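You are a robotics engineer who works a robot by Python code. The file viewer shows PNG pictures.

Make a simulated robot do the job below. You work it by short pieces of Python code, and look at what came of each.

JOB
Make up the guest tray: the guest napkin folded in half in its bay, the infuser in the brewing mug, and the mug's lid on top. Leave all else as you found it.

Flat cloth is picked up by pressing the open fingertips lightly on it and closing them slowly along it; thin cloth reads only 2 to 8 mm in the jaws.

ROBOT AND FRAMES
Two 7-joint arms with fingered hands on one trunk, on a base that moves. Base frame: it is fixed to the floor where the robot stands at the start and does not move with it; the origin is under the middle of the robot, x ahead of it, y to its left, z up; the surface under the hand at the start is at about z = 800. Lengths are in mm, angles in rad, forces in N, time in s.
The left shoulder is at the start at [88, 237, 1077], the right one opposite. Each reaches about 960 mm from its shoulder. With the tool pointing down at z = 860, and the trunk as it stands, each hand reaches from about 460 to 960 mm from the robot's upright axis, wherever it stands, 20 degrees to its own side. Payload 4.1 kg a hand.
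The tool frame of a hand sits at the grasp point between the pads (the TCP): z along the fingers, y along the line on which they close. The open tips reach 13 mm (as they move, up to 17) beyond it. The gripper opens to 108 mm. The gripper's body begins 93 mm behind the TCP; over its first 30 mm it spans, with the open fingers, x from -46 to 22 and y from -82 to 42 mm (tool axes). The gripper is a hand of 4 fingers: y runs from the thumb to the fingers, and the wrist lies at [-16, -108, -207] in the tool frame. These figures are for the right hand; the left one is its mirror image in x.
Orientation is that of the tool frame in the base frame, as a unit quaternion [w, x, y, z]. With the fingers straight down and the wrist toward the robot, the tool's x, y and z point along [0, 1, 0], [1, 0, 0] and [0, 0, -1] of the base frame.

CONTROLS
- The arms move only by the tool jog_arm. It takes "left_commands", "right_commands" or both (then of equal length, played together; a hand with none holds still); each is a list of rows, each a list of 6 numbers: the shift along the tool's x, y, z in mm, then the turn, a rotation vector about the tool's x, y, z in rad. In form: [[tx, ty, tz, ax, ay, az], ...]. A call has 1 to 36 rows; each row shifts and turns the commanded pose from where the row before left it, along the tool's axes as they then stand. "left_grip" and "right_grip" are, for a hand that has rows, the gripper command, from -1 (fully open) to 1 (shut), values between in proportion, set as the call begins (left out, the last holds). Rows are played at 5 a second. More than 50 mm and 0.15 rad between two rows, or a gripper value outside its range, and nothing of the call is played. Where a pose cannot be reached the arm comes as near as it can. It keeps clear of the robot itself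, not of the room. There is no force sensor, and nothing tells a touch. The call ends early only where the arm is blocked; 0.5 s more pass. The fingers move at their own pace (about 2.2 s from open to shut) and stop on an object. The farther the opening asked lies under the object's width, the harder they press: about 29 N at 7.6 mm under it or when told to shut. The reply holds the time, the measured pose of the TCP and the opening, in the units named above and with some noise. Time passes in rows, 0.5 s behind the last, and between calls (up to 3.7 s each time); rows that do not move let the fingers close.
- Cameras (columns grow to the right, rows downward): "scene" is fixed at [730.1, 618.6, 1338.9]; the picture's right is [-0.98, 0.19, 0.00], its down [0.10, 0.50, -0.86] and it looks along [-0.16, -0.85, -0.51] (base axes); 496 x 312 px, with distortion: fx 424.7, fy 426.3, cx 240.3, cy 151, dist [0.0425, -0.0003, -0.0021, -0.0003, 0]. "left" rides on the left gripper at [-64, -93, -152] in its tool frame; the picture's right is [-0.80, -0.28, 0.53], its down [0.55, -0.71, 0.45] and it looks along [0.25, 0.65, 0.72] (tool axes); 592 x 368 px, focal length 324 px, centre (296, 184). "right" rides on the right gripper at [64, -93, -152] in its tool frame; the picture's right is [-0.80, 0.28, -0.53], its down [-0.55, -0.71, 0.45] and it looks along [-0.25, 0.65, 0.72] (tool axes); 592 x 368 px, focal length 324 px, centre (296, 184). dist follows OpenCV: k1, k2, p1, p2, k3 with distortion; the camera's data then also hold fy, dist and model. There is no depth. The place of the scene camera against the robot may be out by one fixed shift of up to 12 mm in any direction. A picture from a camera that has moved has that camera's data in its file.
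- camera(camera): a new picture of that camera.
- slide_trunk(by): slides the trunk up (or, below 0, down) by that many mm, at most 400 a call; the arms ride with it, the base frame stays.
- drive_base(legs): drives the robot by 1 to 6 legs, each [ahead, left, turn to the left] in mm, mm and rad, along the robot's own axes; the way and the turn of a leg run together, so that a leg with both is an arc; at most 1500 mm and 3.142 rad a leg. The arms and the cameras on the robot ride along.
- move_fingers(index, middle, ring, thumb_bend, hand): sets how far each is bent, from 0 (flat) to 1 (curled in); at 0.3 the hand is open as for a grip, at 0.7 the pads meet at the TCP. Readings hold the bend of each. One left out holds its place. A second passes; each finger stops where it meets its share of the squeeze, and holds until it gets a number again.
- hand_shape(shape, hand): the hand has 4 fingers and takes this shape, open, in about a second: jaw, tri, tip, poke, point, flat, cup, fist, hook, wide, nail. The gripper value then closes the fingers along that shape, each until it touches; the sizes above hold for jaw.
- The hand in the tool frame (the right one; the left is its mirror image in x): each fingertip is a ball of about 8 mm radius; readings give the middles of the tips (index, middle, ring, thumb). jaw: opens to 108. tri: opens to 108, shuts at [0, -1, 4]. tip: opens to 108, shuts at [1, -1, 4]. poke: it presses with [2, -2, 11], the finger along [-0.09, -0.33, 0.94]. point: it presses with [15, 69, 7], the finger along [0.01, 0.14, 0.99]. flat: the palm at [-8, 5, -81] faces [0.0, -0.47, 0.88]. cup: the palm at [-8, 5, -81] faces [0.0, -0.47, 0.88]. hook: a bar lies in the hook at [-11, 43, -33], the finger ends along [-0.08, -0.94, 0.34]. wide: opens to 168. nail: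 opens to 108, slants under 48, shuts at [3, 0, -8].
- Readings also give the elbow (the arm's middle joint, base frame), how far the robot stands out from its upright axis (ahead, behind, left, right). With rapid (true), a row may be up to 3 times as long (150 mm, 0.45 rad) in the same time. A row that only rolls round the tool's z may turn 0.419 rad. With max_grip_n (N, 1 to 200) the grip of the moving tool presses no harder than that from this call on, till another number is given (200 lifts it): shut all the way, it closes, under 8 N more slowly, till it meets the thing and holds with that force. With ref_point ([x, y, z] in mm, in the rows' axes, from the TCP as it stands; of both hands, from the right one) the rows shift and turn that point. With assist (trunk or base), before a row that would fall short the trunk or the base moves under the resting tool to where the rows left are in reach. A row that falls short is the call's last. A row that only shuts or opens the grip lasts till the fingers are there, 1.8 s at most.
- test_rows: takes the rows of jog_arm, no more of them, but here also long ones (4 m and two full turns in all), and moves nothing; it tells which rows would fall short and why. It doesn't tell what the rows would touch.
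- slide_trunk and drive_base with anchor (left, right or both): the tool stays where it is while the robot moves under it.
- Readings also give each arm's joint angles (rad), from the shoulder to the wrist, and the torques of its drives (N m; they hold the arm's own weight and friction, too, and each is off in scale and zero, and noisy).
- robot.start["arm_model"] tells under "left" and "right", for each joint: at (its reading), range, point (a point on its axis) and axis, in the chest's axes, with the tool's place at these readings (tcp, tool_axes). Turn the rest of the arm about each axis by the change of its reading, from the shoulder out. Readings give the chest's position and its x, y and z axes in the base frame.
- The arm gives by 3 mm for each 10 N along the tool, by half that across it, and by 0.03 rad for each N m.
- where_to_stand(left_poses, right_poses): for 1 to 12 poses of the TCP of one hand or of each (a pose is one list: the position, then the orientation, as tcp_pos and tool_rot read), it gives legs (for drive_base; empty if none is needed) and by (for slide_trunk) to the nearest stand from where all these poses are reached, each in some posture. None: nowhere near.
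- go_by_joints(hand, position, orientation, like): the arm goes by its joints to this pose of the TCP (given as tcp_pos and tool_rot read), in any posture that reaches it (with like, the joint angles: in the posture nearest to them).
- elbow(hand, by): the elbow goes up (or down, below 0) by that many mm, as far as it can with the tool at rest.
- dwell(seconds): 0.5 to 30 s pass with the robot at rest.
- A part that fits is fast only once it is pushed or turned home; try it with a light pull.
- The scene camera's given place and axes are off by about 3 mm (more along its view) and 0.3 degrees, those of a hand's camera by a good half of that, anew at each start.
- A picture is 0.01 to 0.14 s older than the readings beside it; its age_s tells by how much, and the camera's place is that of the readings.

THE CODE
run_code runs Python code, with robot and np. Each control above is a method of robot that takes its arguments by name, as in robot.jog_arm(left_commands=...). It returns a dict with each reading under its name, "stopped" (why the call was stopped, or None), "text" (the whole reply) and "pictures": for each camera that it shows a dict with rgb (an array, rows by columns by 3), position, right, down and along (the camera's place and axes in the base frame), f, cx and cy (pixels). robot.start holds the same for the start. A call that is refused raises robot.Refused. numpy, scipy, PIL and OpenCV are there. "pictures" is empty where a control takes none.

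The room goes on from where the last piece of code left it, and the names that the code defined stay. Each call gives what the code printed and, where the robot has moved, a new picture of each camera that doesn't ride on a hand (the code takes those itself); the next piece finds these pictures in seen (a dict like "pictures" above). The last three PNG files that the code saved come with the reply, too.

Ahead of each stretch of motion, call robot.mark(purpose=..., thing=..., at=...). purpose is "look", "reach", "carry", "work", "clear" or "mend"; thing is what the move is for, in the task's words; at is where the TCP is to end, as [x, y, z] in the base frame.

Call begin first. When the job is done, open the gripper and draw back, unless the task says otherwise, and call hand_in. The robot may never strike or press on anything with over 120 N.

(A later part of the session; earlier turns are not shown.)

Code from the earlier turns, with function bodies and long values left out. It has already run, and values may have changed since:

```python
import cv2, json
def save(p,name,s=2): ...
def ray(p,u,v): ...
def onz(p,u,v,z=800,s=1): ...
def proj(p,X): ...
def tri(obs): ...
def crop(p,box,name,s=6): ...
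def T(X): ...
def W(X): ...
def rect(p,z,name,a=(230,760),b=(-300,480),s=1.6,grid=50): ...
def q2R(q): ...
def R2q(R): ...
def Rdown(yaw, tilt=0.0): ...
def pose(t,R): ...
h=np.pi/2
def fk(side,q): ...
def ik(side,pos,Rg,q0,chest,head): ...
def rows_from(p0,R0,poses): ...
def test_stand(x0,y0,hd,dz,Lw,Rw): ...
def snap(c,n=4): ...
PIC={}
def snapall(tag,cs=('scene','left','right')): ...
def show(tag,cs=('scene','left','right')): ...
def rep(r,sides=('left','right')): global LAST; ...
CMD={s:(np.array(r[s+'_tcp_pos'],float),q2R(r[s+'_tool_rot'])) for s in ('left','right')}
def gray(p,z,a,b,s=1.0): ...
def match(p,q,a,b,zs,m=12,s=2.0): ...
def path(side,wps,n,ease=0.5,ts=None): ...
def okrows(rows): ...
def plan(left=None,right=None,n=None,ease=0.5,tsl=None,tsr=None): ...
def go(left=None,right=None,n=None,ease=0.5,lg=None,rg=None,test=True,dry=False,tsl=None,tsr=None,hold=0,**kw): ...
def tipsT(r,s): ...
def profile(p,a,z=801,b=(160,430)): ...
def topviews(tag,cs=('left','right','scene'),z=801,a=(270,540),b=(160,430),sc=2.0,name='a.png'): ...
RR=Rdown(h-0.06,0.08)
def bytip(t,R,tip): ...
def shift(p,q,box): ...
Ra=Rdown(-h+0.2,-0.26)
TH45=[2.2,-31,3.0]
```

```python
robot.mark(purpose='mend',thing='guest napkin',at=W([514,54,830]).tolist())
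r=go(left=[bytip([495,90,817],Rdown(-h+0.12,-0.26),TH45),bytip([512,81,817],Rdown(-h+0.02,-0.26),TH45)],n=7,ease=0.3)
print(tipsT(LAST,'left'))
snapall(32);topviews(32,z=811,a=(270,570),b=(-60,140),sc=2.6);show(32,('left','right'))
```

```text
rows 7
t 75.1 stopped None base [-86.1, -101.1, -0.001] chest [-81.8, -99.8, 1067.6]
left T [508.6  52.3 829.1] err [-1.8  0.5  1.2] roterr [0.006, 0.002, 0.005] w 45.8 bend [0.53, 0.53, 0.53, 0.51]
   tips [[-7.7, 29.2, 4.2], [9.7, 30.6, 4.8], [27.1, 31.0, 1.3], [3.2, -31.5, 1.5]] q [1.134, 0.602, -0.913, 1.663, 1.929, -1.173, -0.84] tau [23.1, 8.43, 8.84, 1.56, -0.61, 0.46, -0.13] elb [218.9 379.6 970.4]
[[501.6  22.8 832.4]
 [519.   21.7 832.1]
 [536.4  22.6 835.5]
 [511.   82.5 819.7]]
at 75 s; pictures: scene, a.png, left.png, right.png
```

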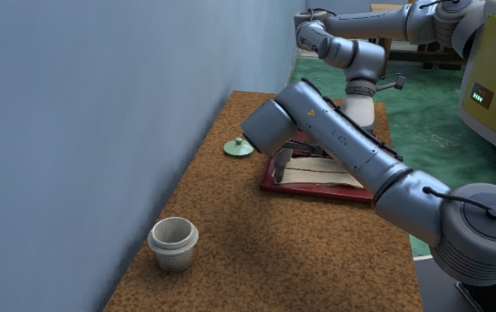

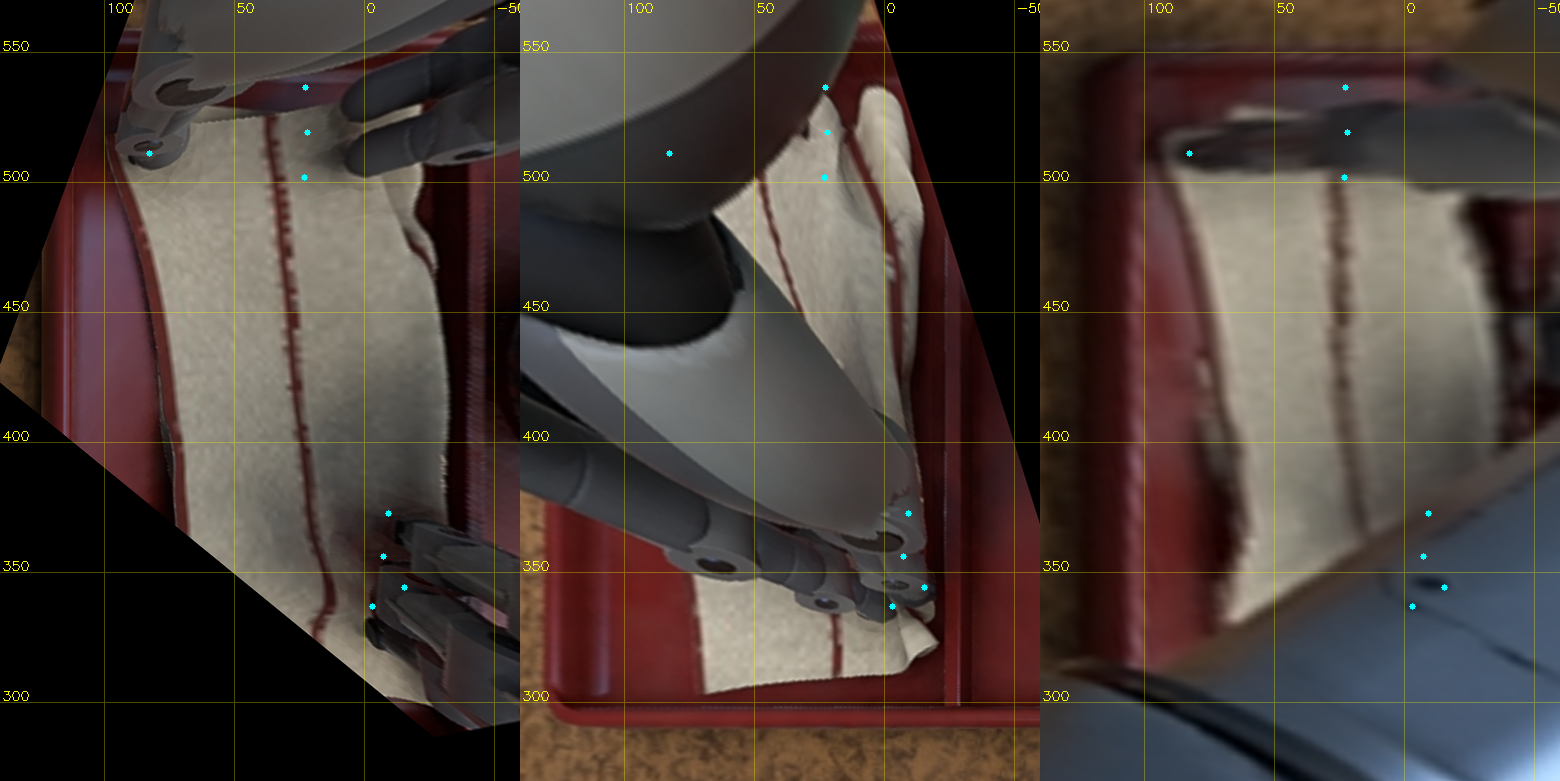

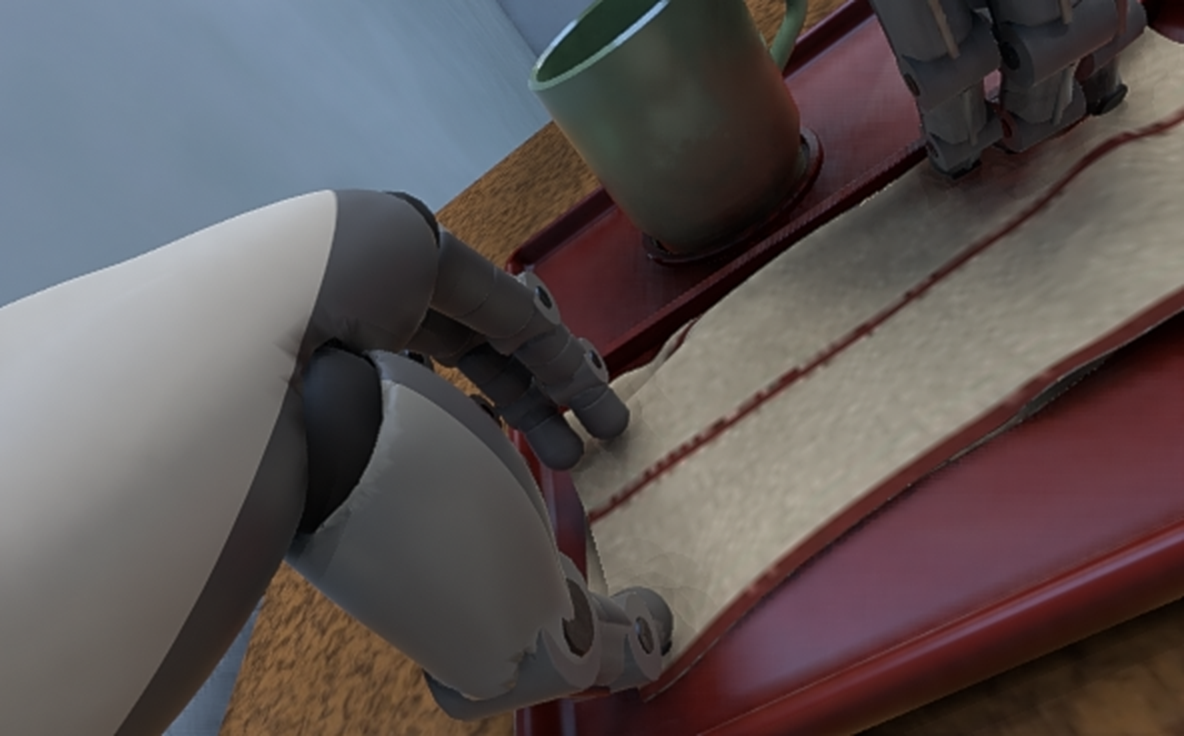

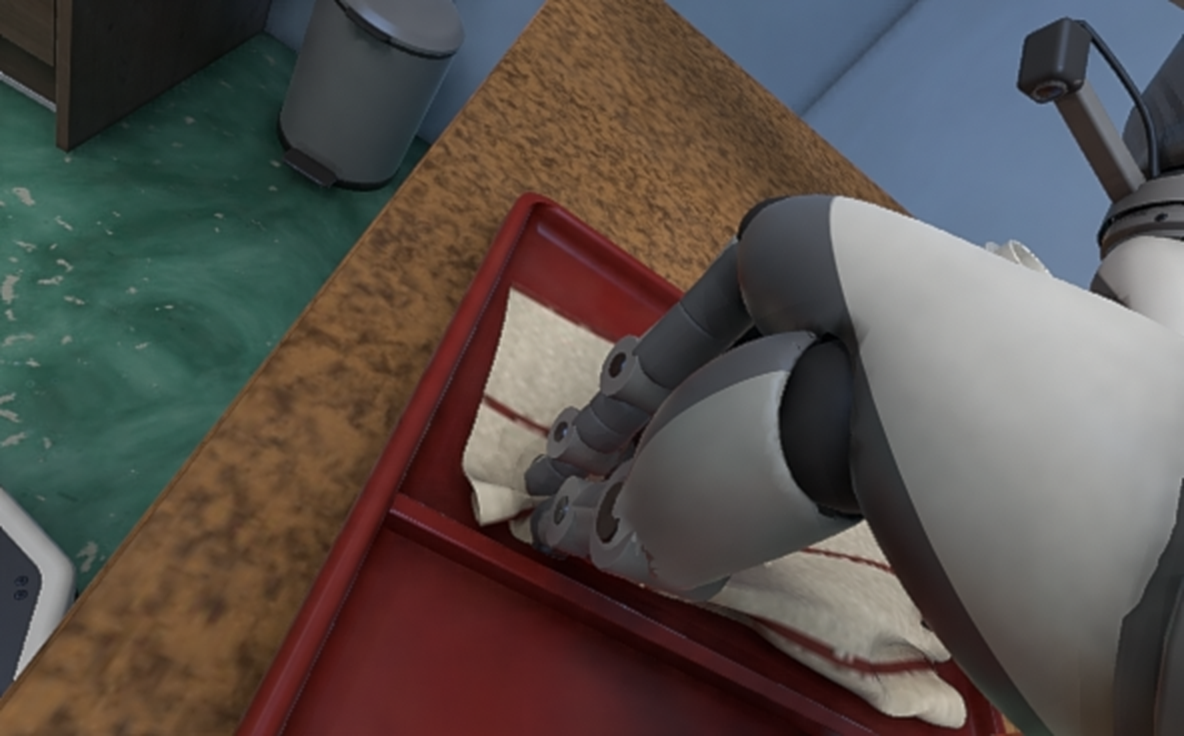

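```python
robot.mark(purpose='clear',thing='guest napkin',at=W([335,-40,905]).tolist())
r=go(right=[([343,-9,831],RR)],n=1,ease=0)
r=go(right=[([343,-9,832],RR),([343,-14,840],RR),([342,-26,856],RR),([332,-40,915],Rdown(h-0.15,0.0))],n=9,ease=0,tsr=[2/9,4/9,6/9,1],rg=0.55)
snapall(33);topviews(33,z=811,a=(270,570),b=(-60,140),sc=2.6);show(33,('left','right'))
```

```text
rows 1
t 76.5 stopped None base [-86.1, -101.1, -0.001] chest [-81.9, -99.7, 1067.6]
right T [345.9  -7.9 831.1] err [2.9 1.1 0.1] roterr [0.005, 0.0, 0.002] w 0.0 bend [0.7, 0.72, 0.72, 0.7]
   tips [[8.8, 3.7, 5.6], [-10.7, 0.9, 2.8], [-27.4, 0.2, 1.4], [0.7, -8.1, 4.9]] q [1.056, 0.997, -1.004, 2.344, -1.998, 1.021, -2.677] tau [18.63, 7.5, 9.35, 1.13, 0.6, -0.78, 0.09] elb [ 488.6 -437.6 1013.1]
rows 9
t 79.7 stopped None base [-86.1, -101.1, -0.001] chest [-81.8, -99.7, 1067.6]
right T [333.7 -39.1 914.9] err [ 1.7  0.9 -0.1] roterr [0.0, -0.002, -0.003] w 23.5 bend [0.61, 0.61, 0.61, 0.61]
   tips [[8.6, 19.9, 4.7], [-10.9, 19.5, 3.5], [-27.0, 20.5, 0.2], [-1.5, -21.0, 2.0]] q [1.257, 1.065, -0.892, 2.421, -1.766, 1.208, -2.506] tau [18.71, 6.69, 8.77, -1.82, 0.28, -0.59, 0.01] elb [ 495.4 -432.5 1087.9]
at 80 s; pictures: scene, a.png, left.png, right.png
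```

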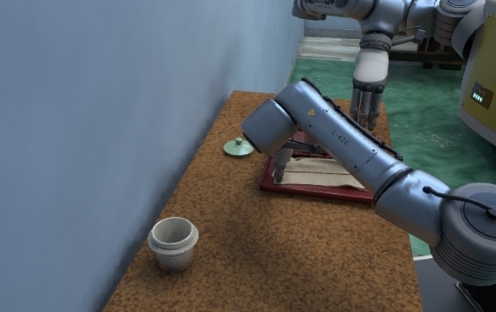

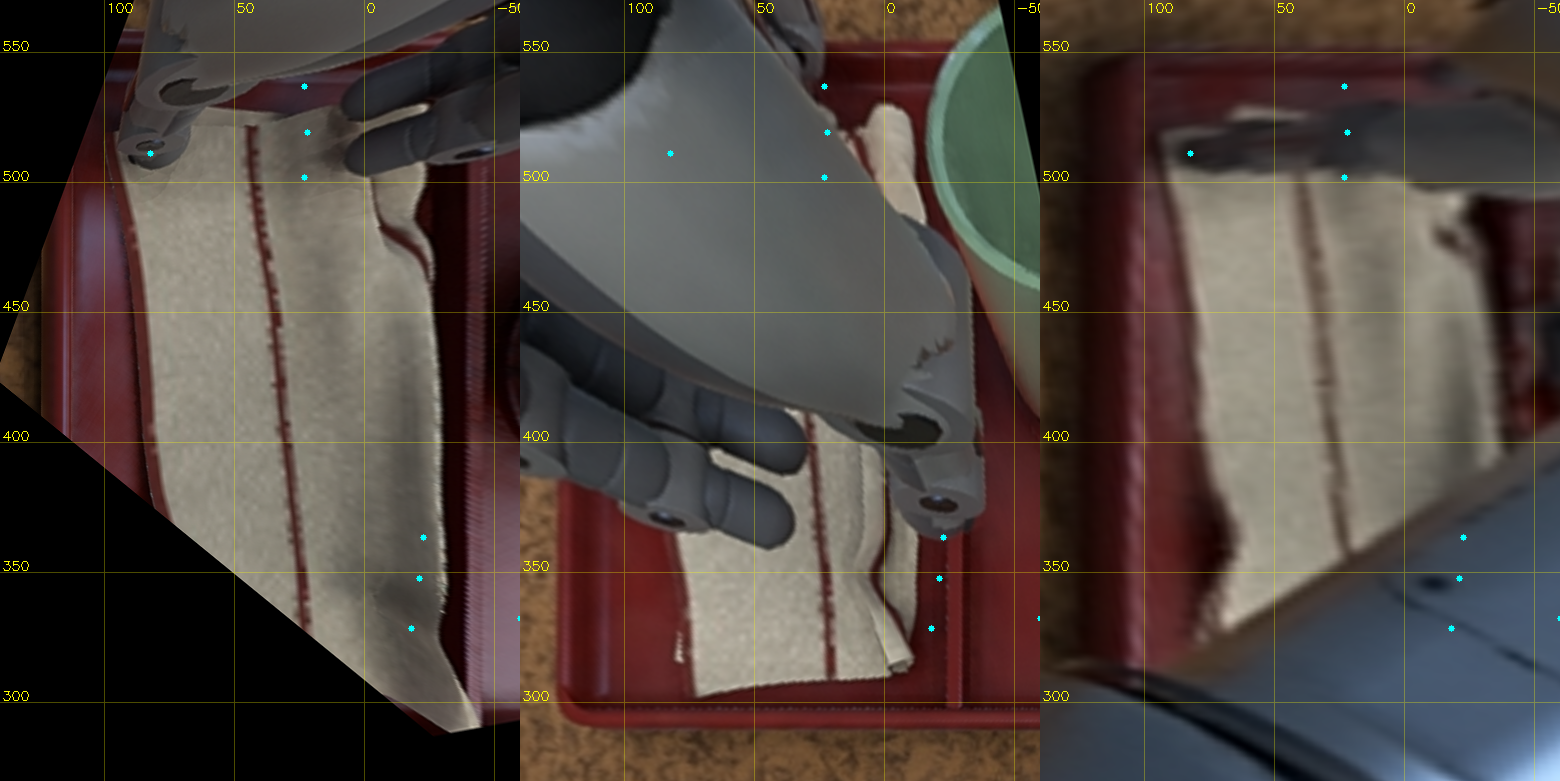

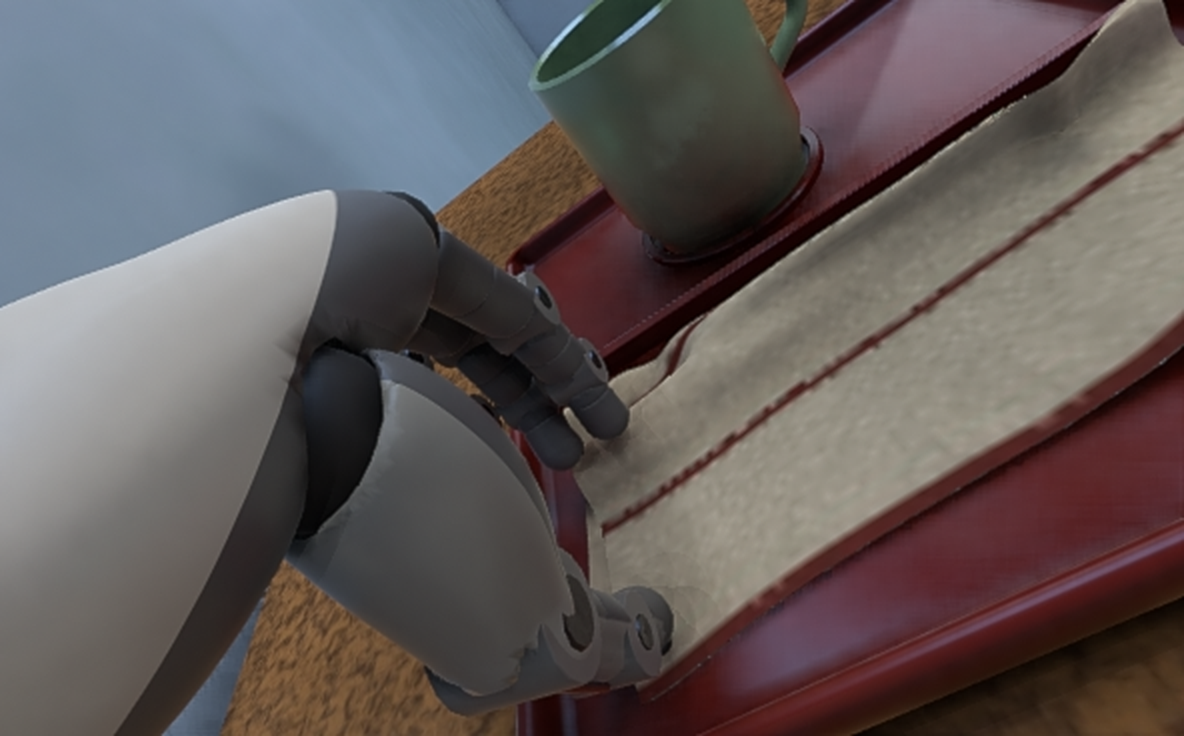

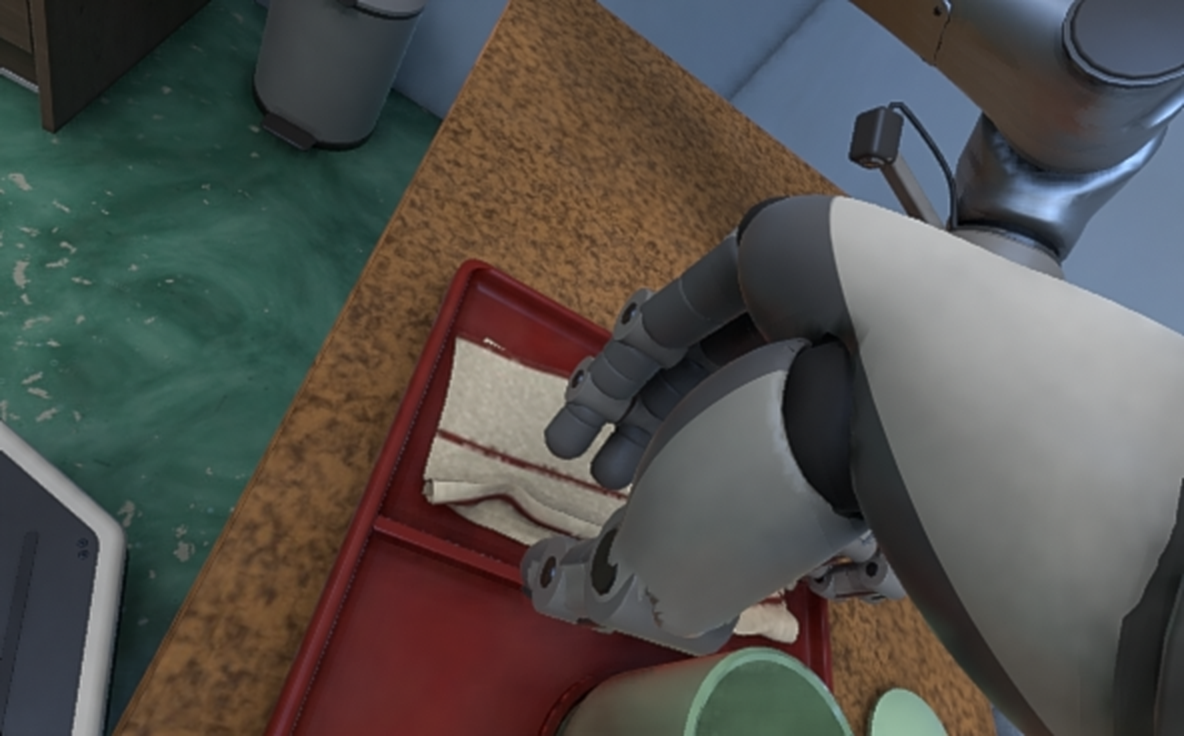

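```python
crop(PIC[33,'scene'],(255,140,335,200),'a.png',16);crop(PIC[33,'left'],(250,190,390,368),'b.png',7);crop(PIC[33,'right'],(190,150,440,340),'c.png',5)
```

```text
at 80 s; pictures: a.png, b.png, c.png
```

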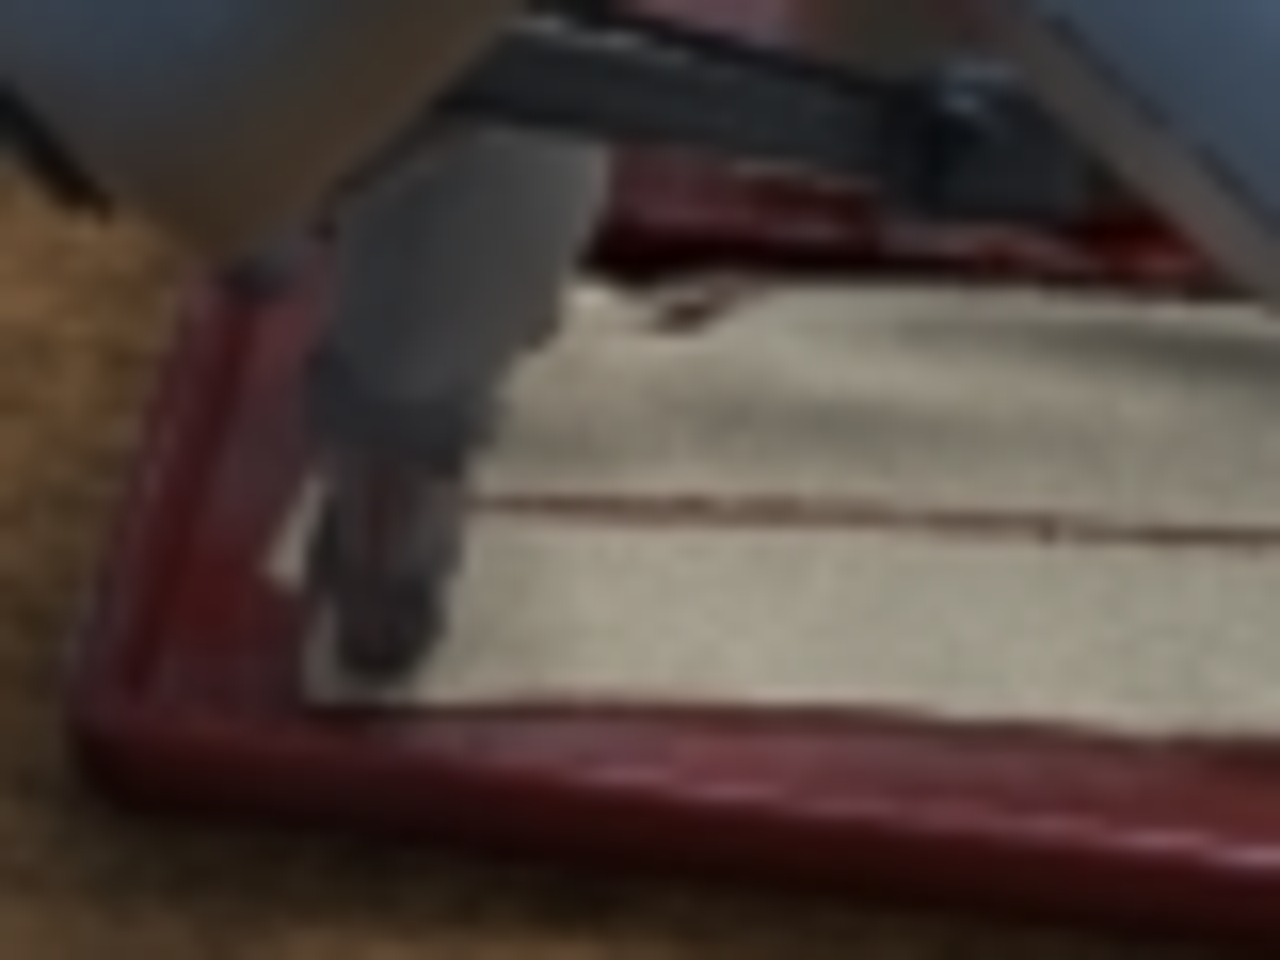

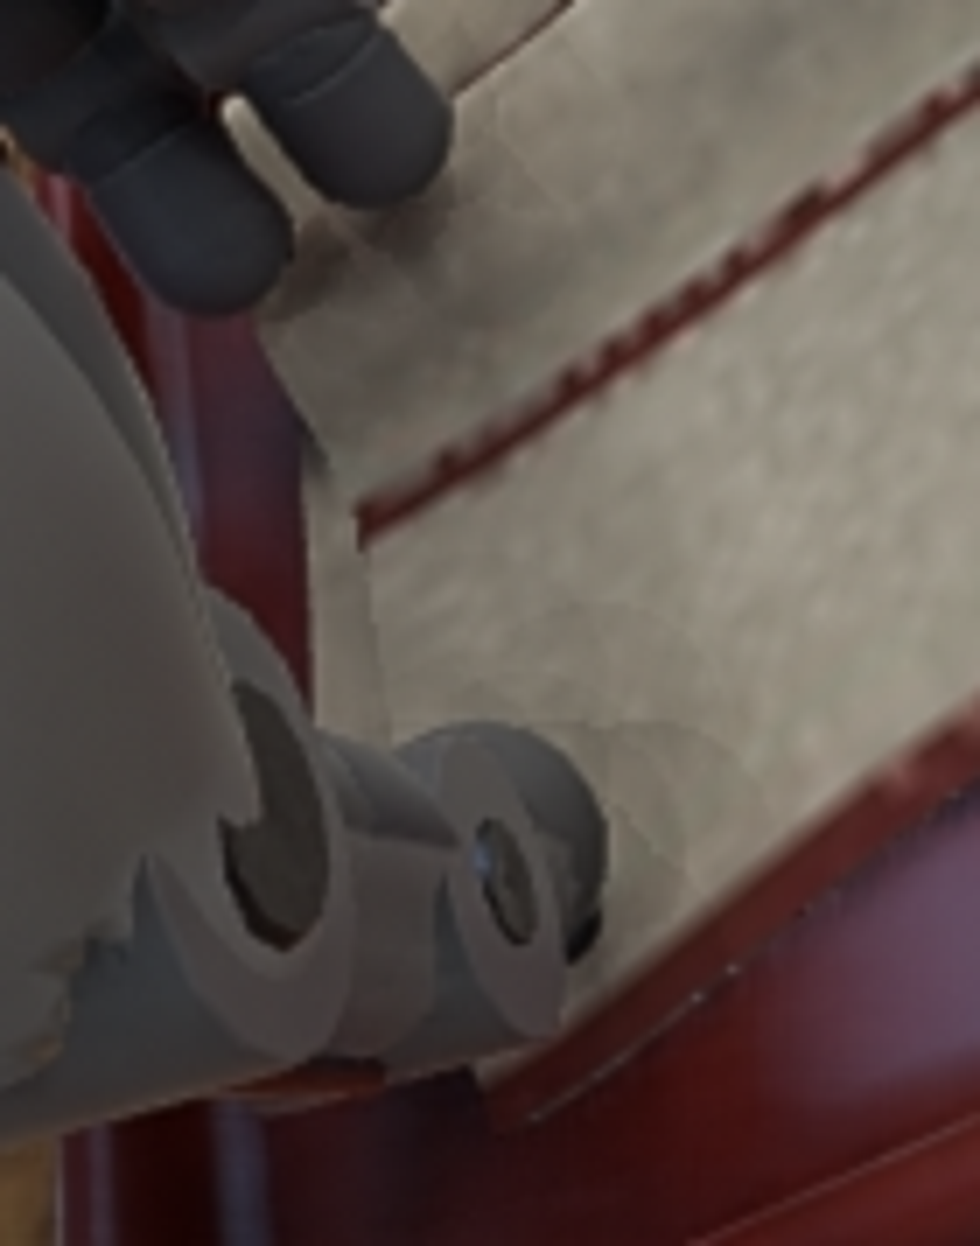

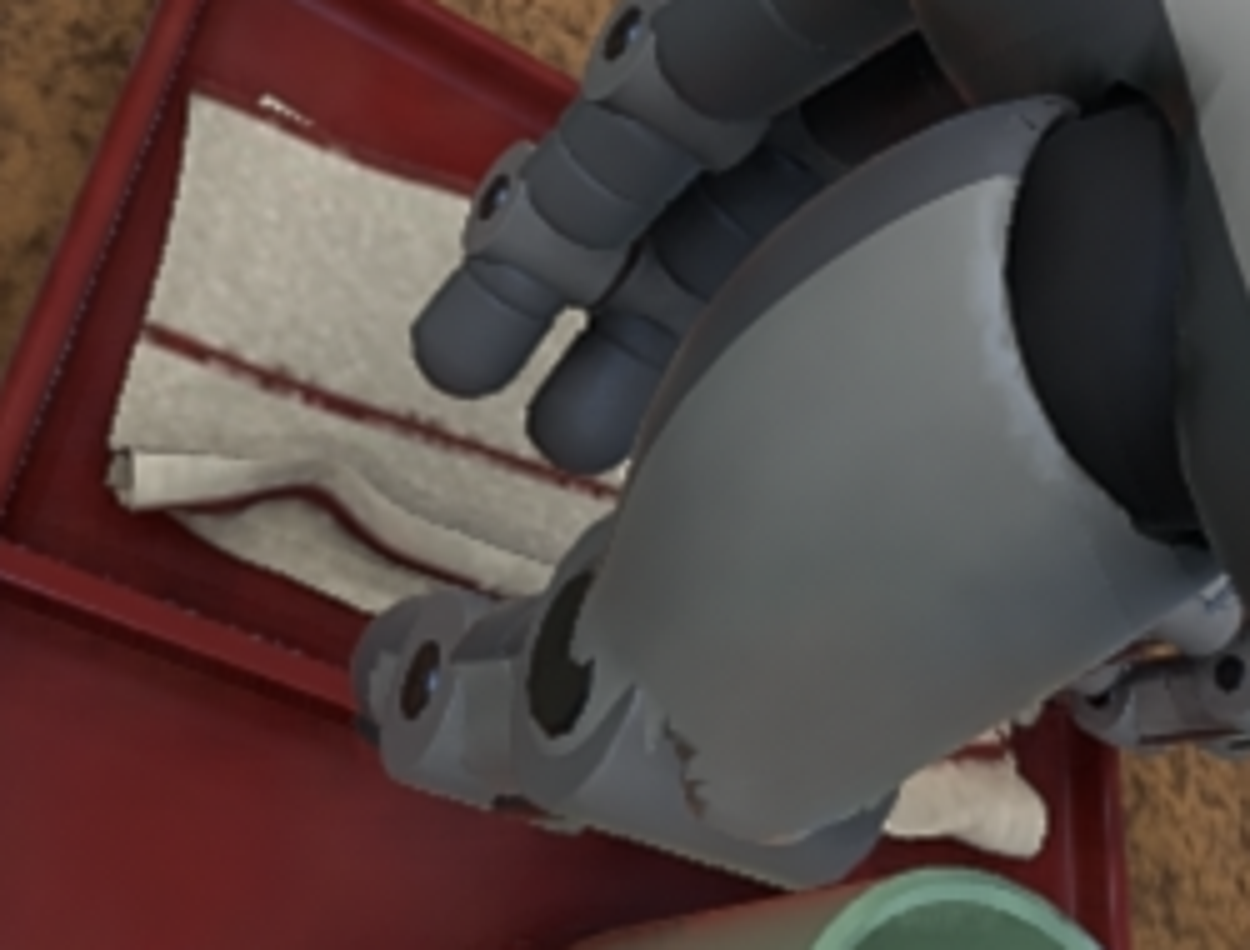

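```python
robot.mark(purpose='mend',thing='guest napkin',at=W([522,60,830]).tolist())
Ra=Rdown(-h+0.02,-0.26);Rb=Rdown(-h+0.02,-0.36)
r=go(left=[bytip([503,81,817],Ra,TH45),bytip([504,80,832],Ra,TH45),bytip([522,62,833],Rb,TH45),bytip([526.5,59,817.5],Rb,TH45)],n=9,ease=0,tsl=[2/9,4/9,7/9,1])
print(tipsT(LAST,'left'))
snapall(34,('left','scene'));topviews(34,cs=('left','scene'),z=811,a=(270,570),b=(-60,140),sc=2.6);crop(PIC[34,'left'],(250,170,430,368),'b.png',6)
```

```text
rows 9
t 81.8 stopped None base [-86.1, -101.1, -0.001] chest [-81.4, -99.9, 1067.7]
left T [525.1  31.  834.1] err [0.2 0.  2.9] roterr [0.0, 0.0, 0.004] w 43.1 bend [0.53, 0.53, 0.53, 0.55]
   tips [[-7.7, 29.2, 4.2], [9.7, 30.6, 4.8], [27.1, 31.0, 1.3], [2.4, -28.9, 3.3]] q [1.112, 0.538, -0.86, 1.58, 1.972, -1.169, -0.904] tau [22.98, 7.58, 8.75, 2.86, -0.06, 0.2, -0.06] elb [231.3 360.5 956.8]
[[518.1   2.1 840.5]
 [535.5   0.9 840.3]
 [552.9   2.2 843.6]
 [526.8  57.  820.8]]
at 82 s; pictures: scene, a.png, b.png
```

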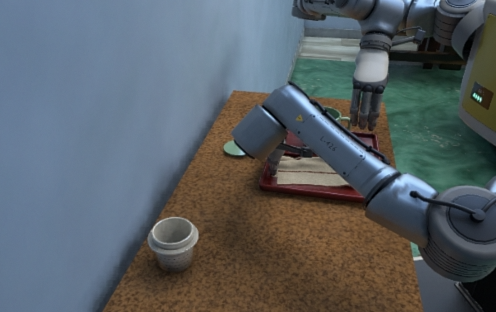

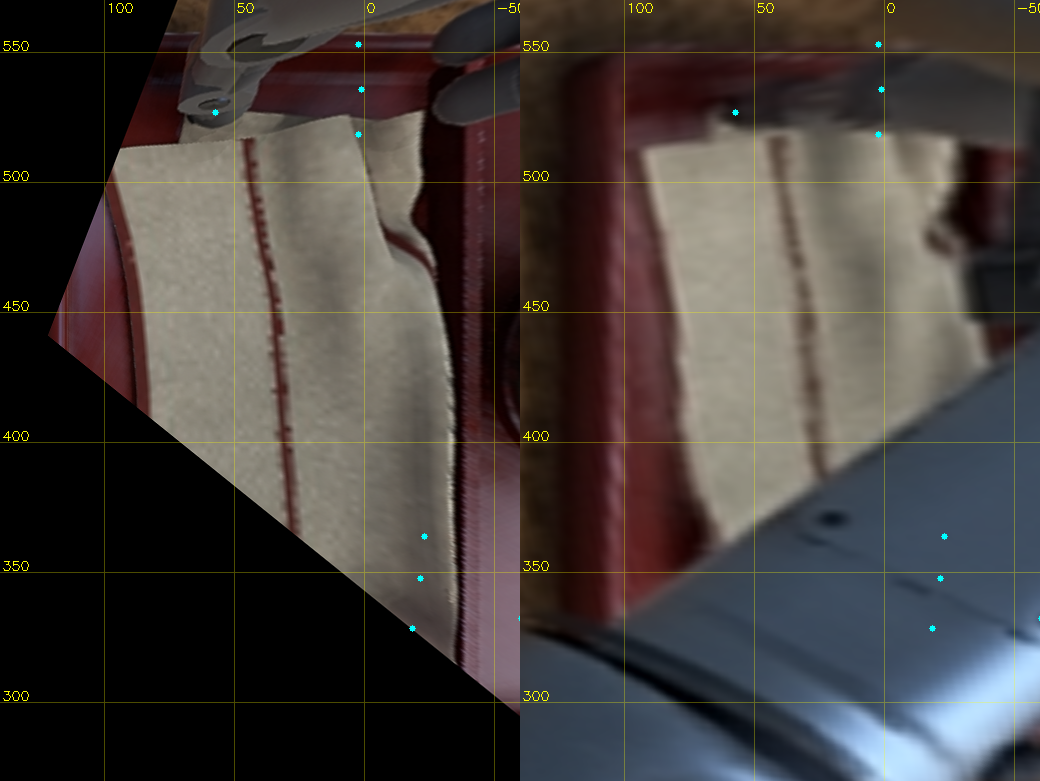

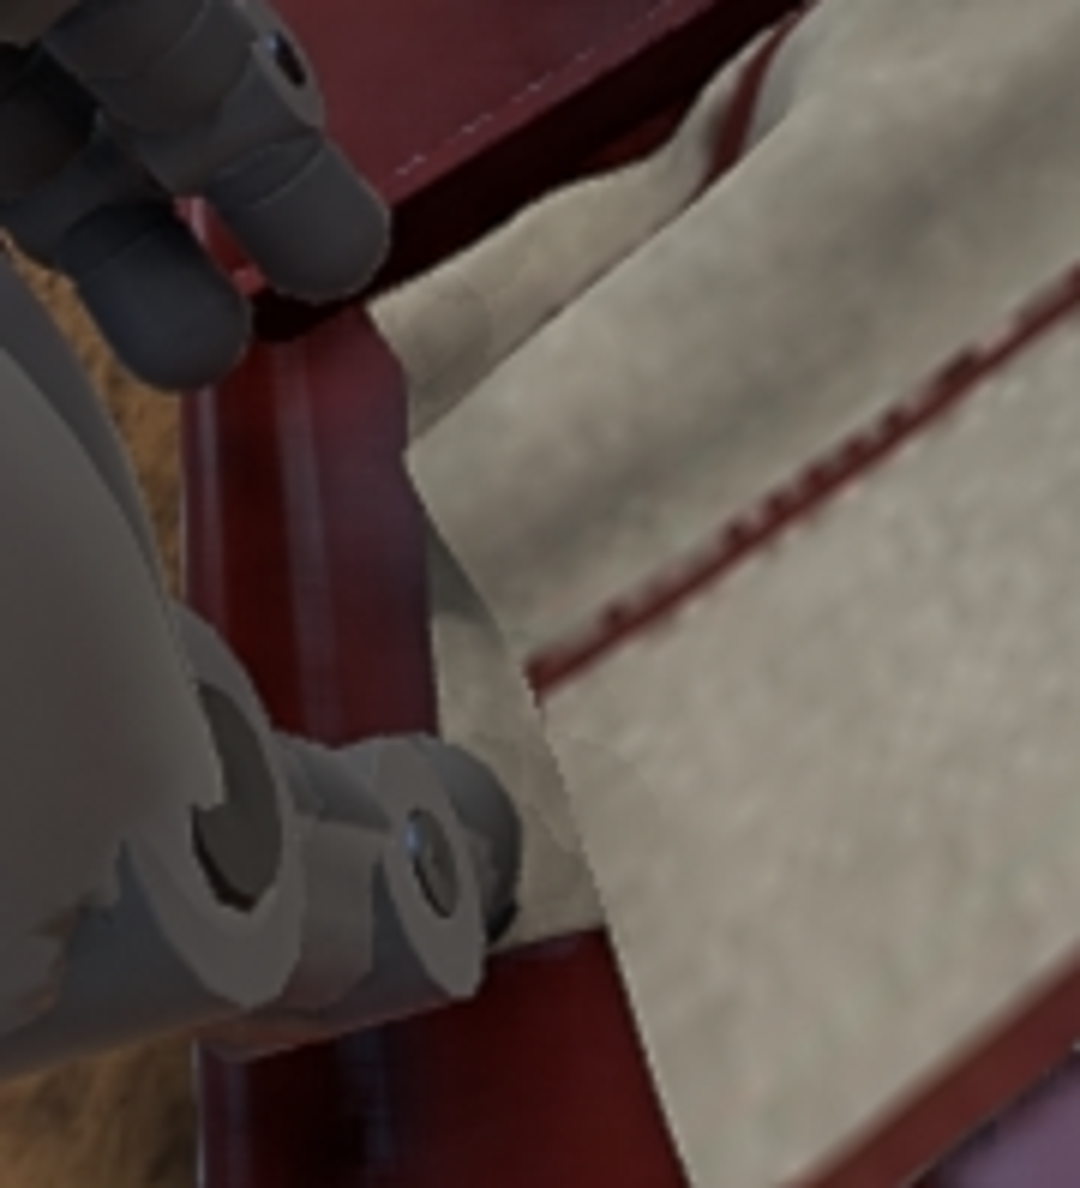

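```python
import inspect
snapall(35,('scene','left','right'))
show(35,('scene','left','right'))
print(CMD)
```

```text
{'left': (array([ 495.9, -174.9,  831.2]), array([[ 0.9, -0.3, -0.1],
       [-0.4, -0.9, -0.3],
       [-0. ,  0.4, -0.9]])), 'right': (array([ 290.5, -165.5,  915. ]), array([[-0.9,  0.5, -0. ],
       [ 0.5,  0.9, -0. ],
       [-0. , -0. , -1. ]]))}
at 82 s; pictures: scene.png, left.png, right.png
```

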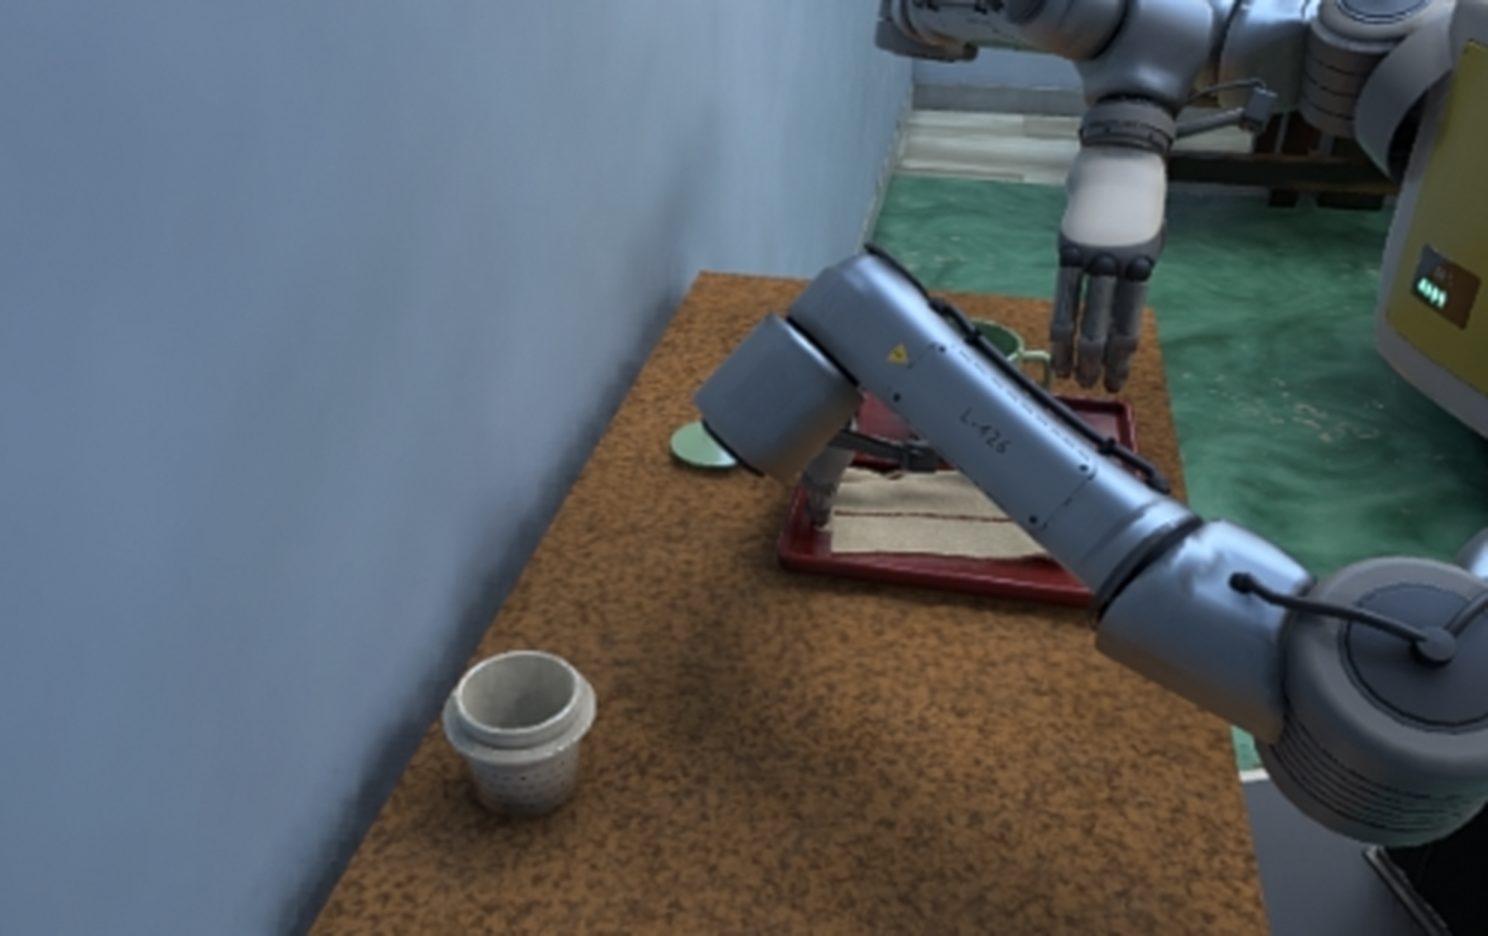

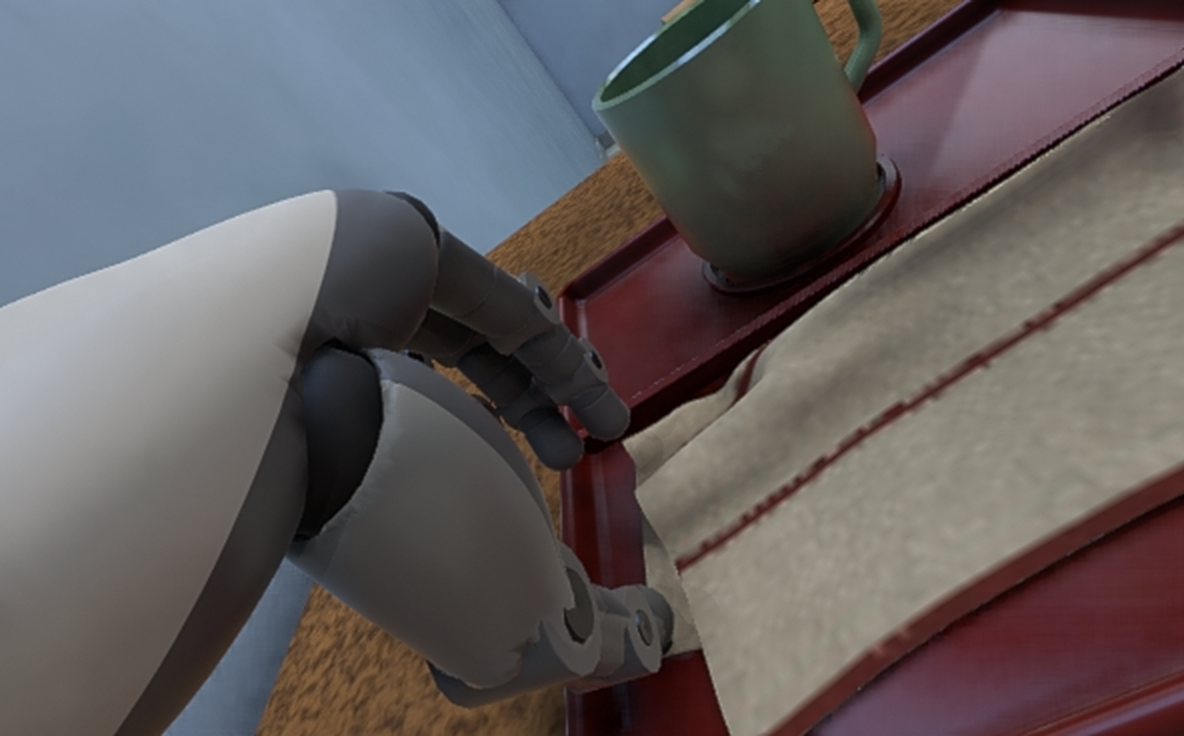

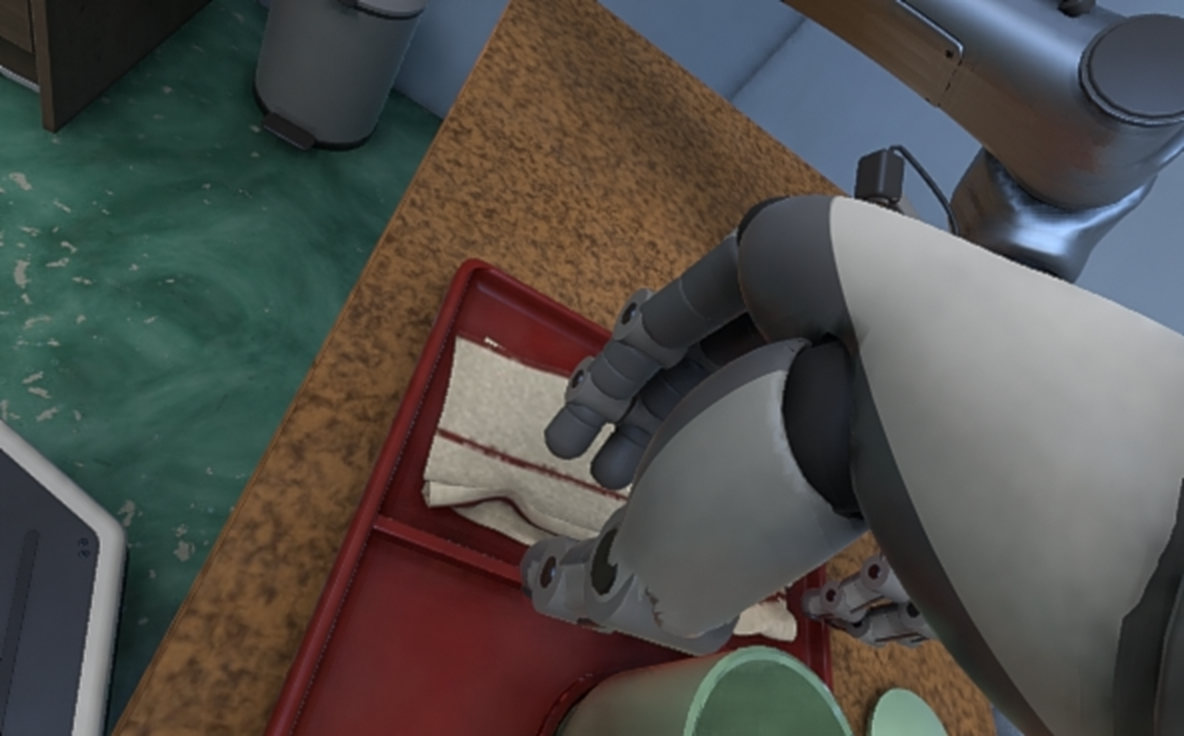

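```python
crop(PIC[35,'left'],(280,180,420,368),'a.png',6)
topviews(35,('left','scene','right'),z=811,a=(270,570),b=(-60,140),sc=2.6,name='b.png')
print(tipsT(LAST,'left'))
print(T(CMD['left'][0]), Rb)
```

```text
[[518.1   2.1 840.5]
 [535.5   0.9 840.3]
 [552.9   2.2 843.6]
 [526.8  57.  820.8]]
[524.9  31.  831.2] [[ 0.9 -0.3 -0.1]
 [-0.4 -0.9 -0.3]
 [-0.   0.4 -0.9]]
at 82 s; pictures: a.png, b.png
```

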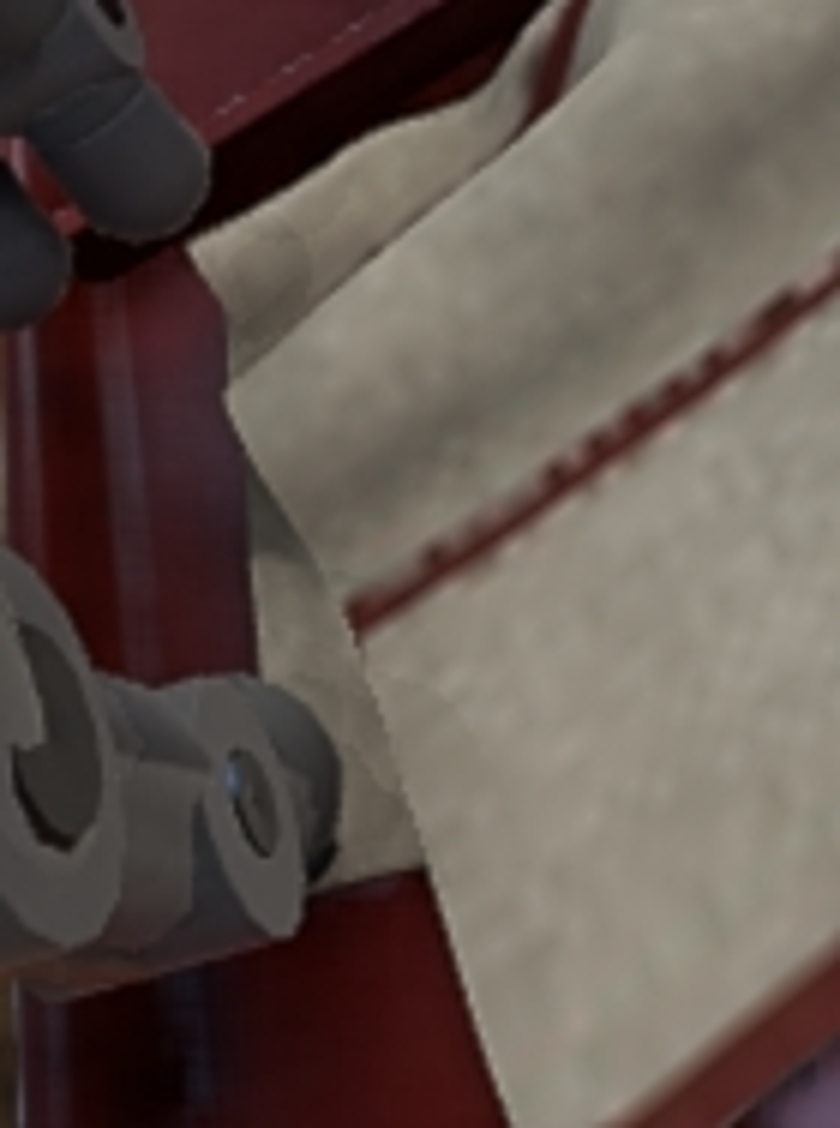

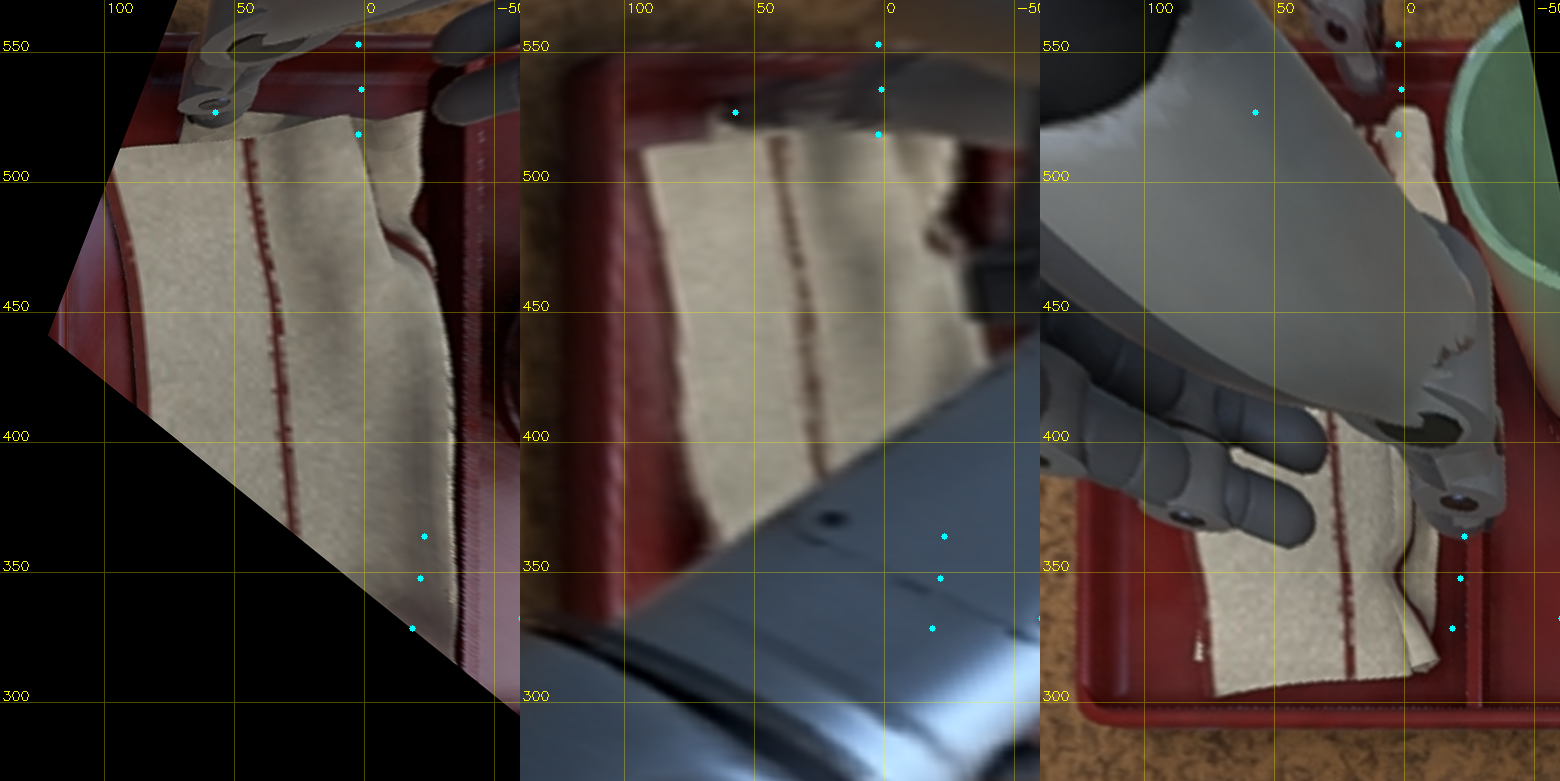

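```python
w1=bytip([524.5,60,816.3],Rb,TH45); w2=bytip([522.5,84,816.3],Rb,TH45)
robot.mark(purpose='work',thing='guest napkin',at=W(w2[0]).tolist())
r=go(left=[w1,w2],n=7,tsl=None)
print(tipsT(LAST,'left'))
snapall(36)
crop(PIC[36,'left'],(280,150,480,368),'a.png',5)
topviews(36,('left','scene','right'),z=811,a=(270,570),b=(-60,140),sc=2.6,name='b.png')
```

```text
rows 7
t 83.4 stopped None base [-86.2, -101.1, -0.001] chest [-81.8, -100.0, 1067.7]
left T [520.2  54.8 831.5] err [-0.7 -1.2  1.5] roterr [0.001, -0.002, -0.0] w 44.2 bend [0.53, 0.53, 0.53, 0.54]
   tips [[-7.7, 29.2, 4.2], [9.7, 30.6, 4.8], [27.1, 31.0, 1.3], [2.7, -28.2, 3.5]] q [1.101, 0.578, -0.852, 1.58, 2.005, -1.19, -0.942] tau [22.94, 9.11, 8.2, 1.07, -0.48, -0.32, -0.13] elb [221.7 373.1 959. ]
[[513.1  25.9 837.9]
 [530.5  24.7 837.7]
 [547.9  25.8 841.1]
 [522.4  80.  818.3]]
at 83 s; pictures: scene, a.png, b.png
```

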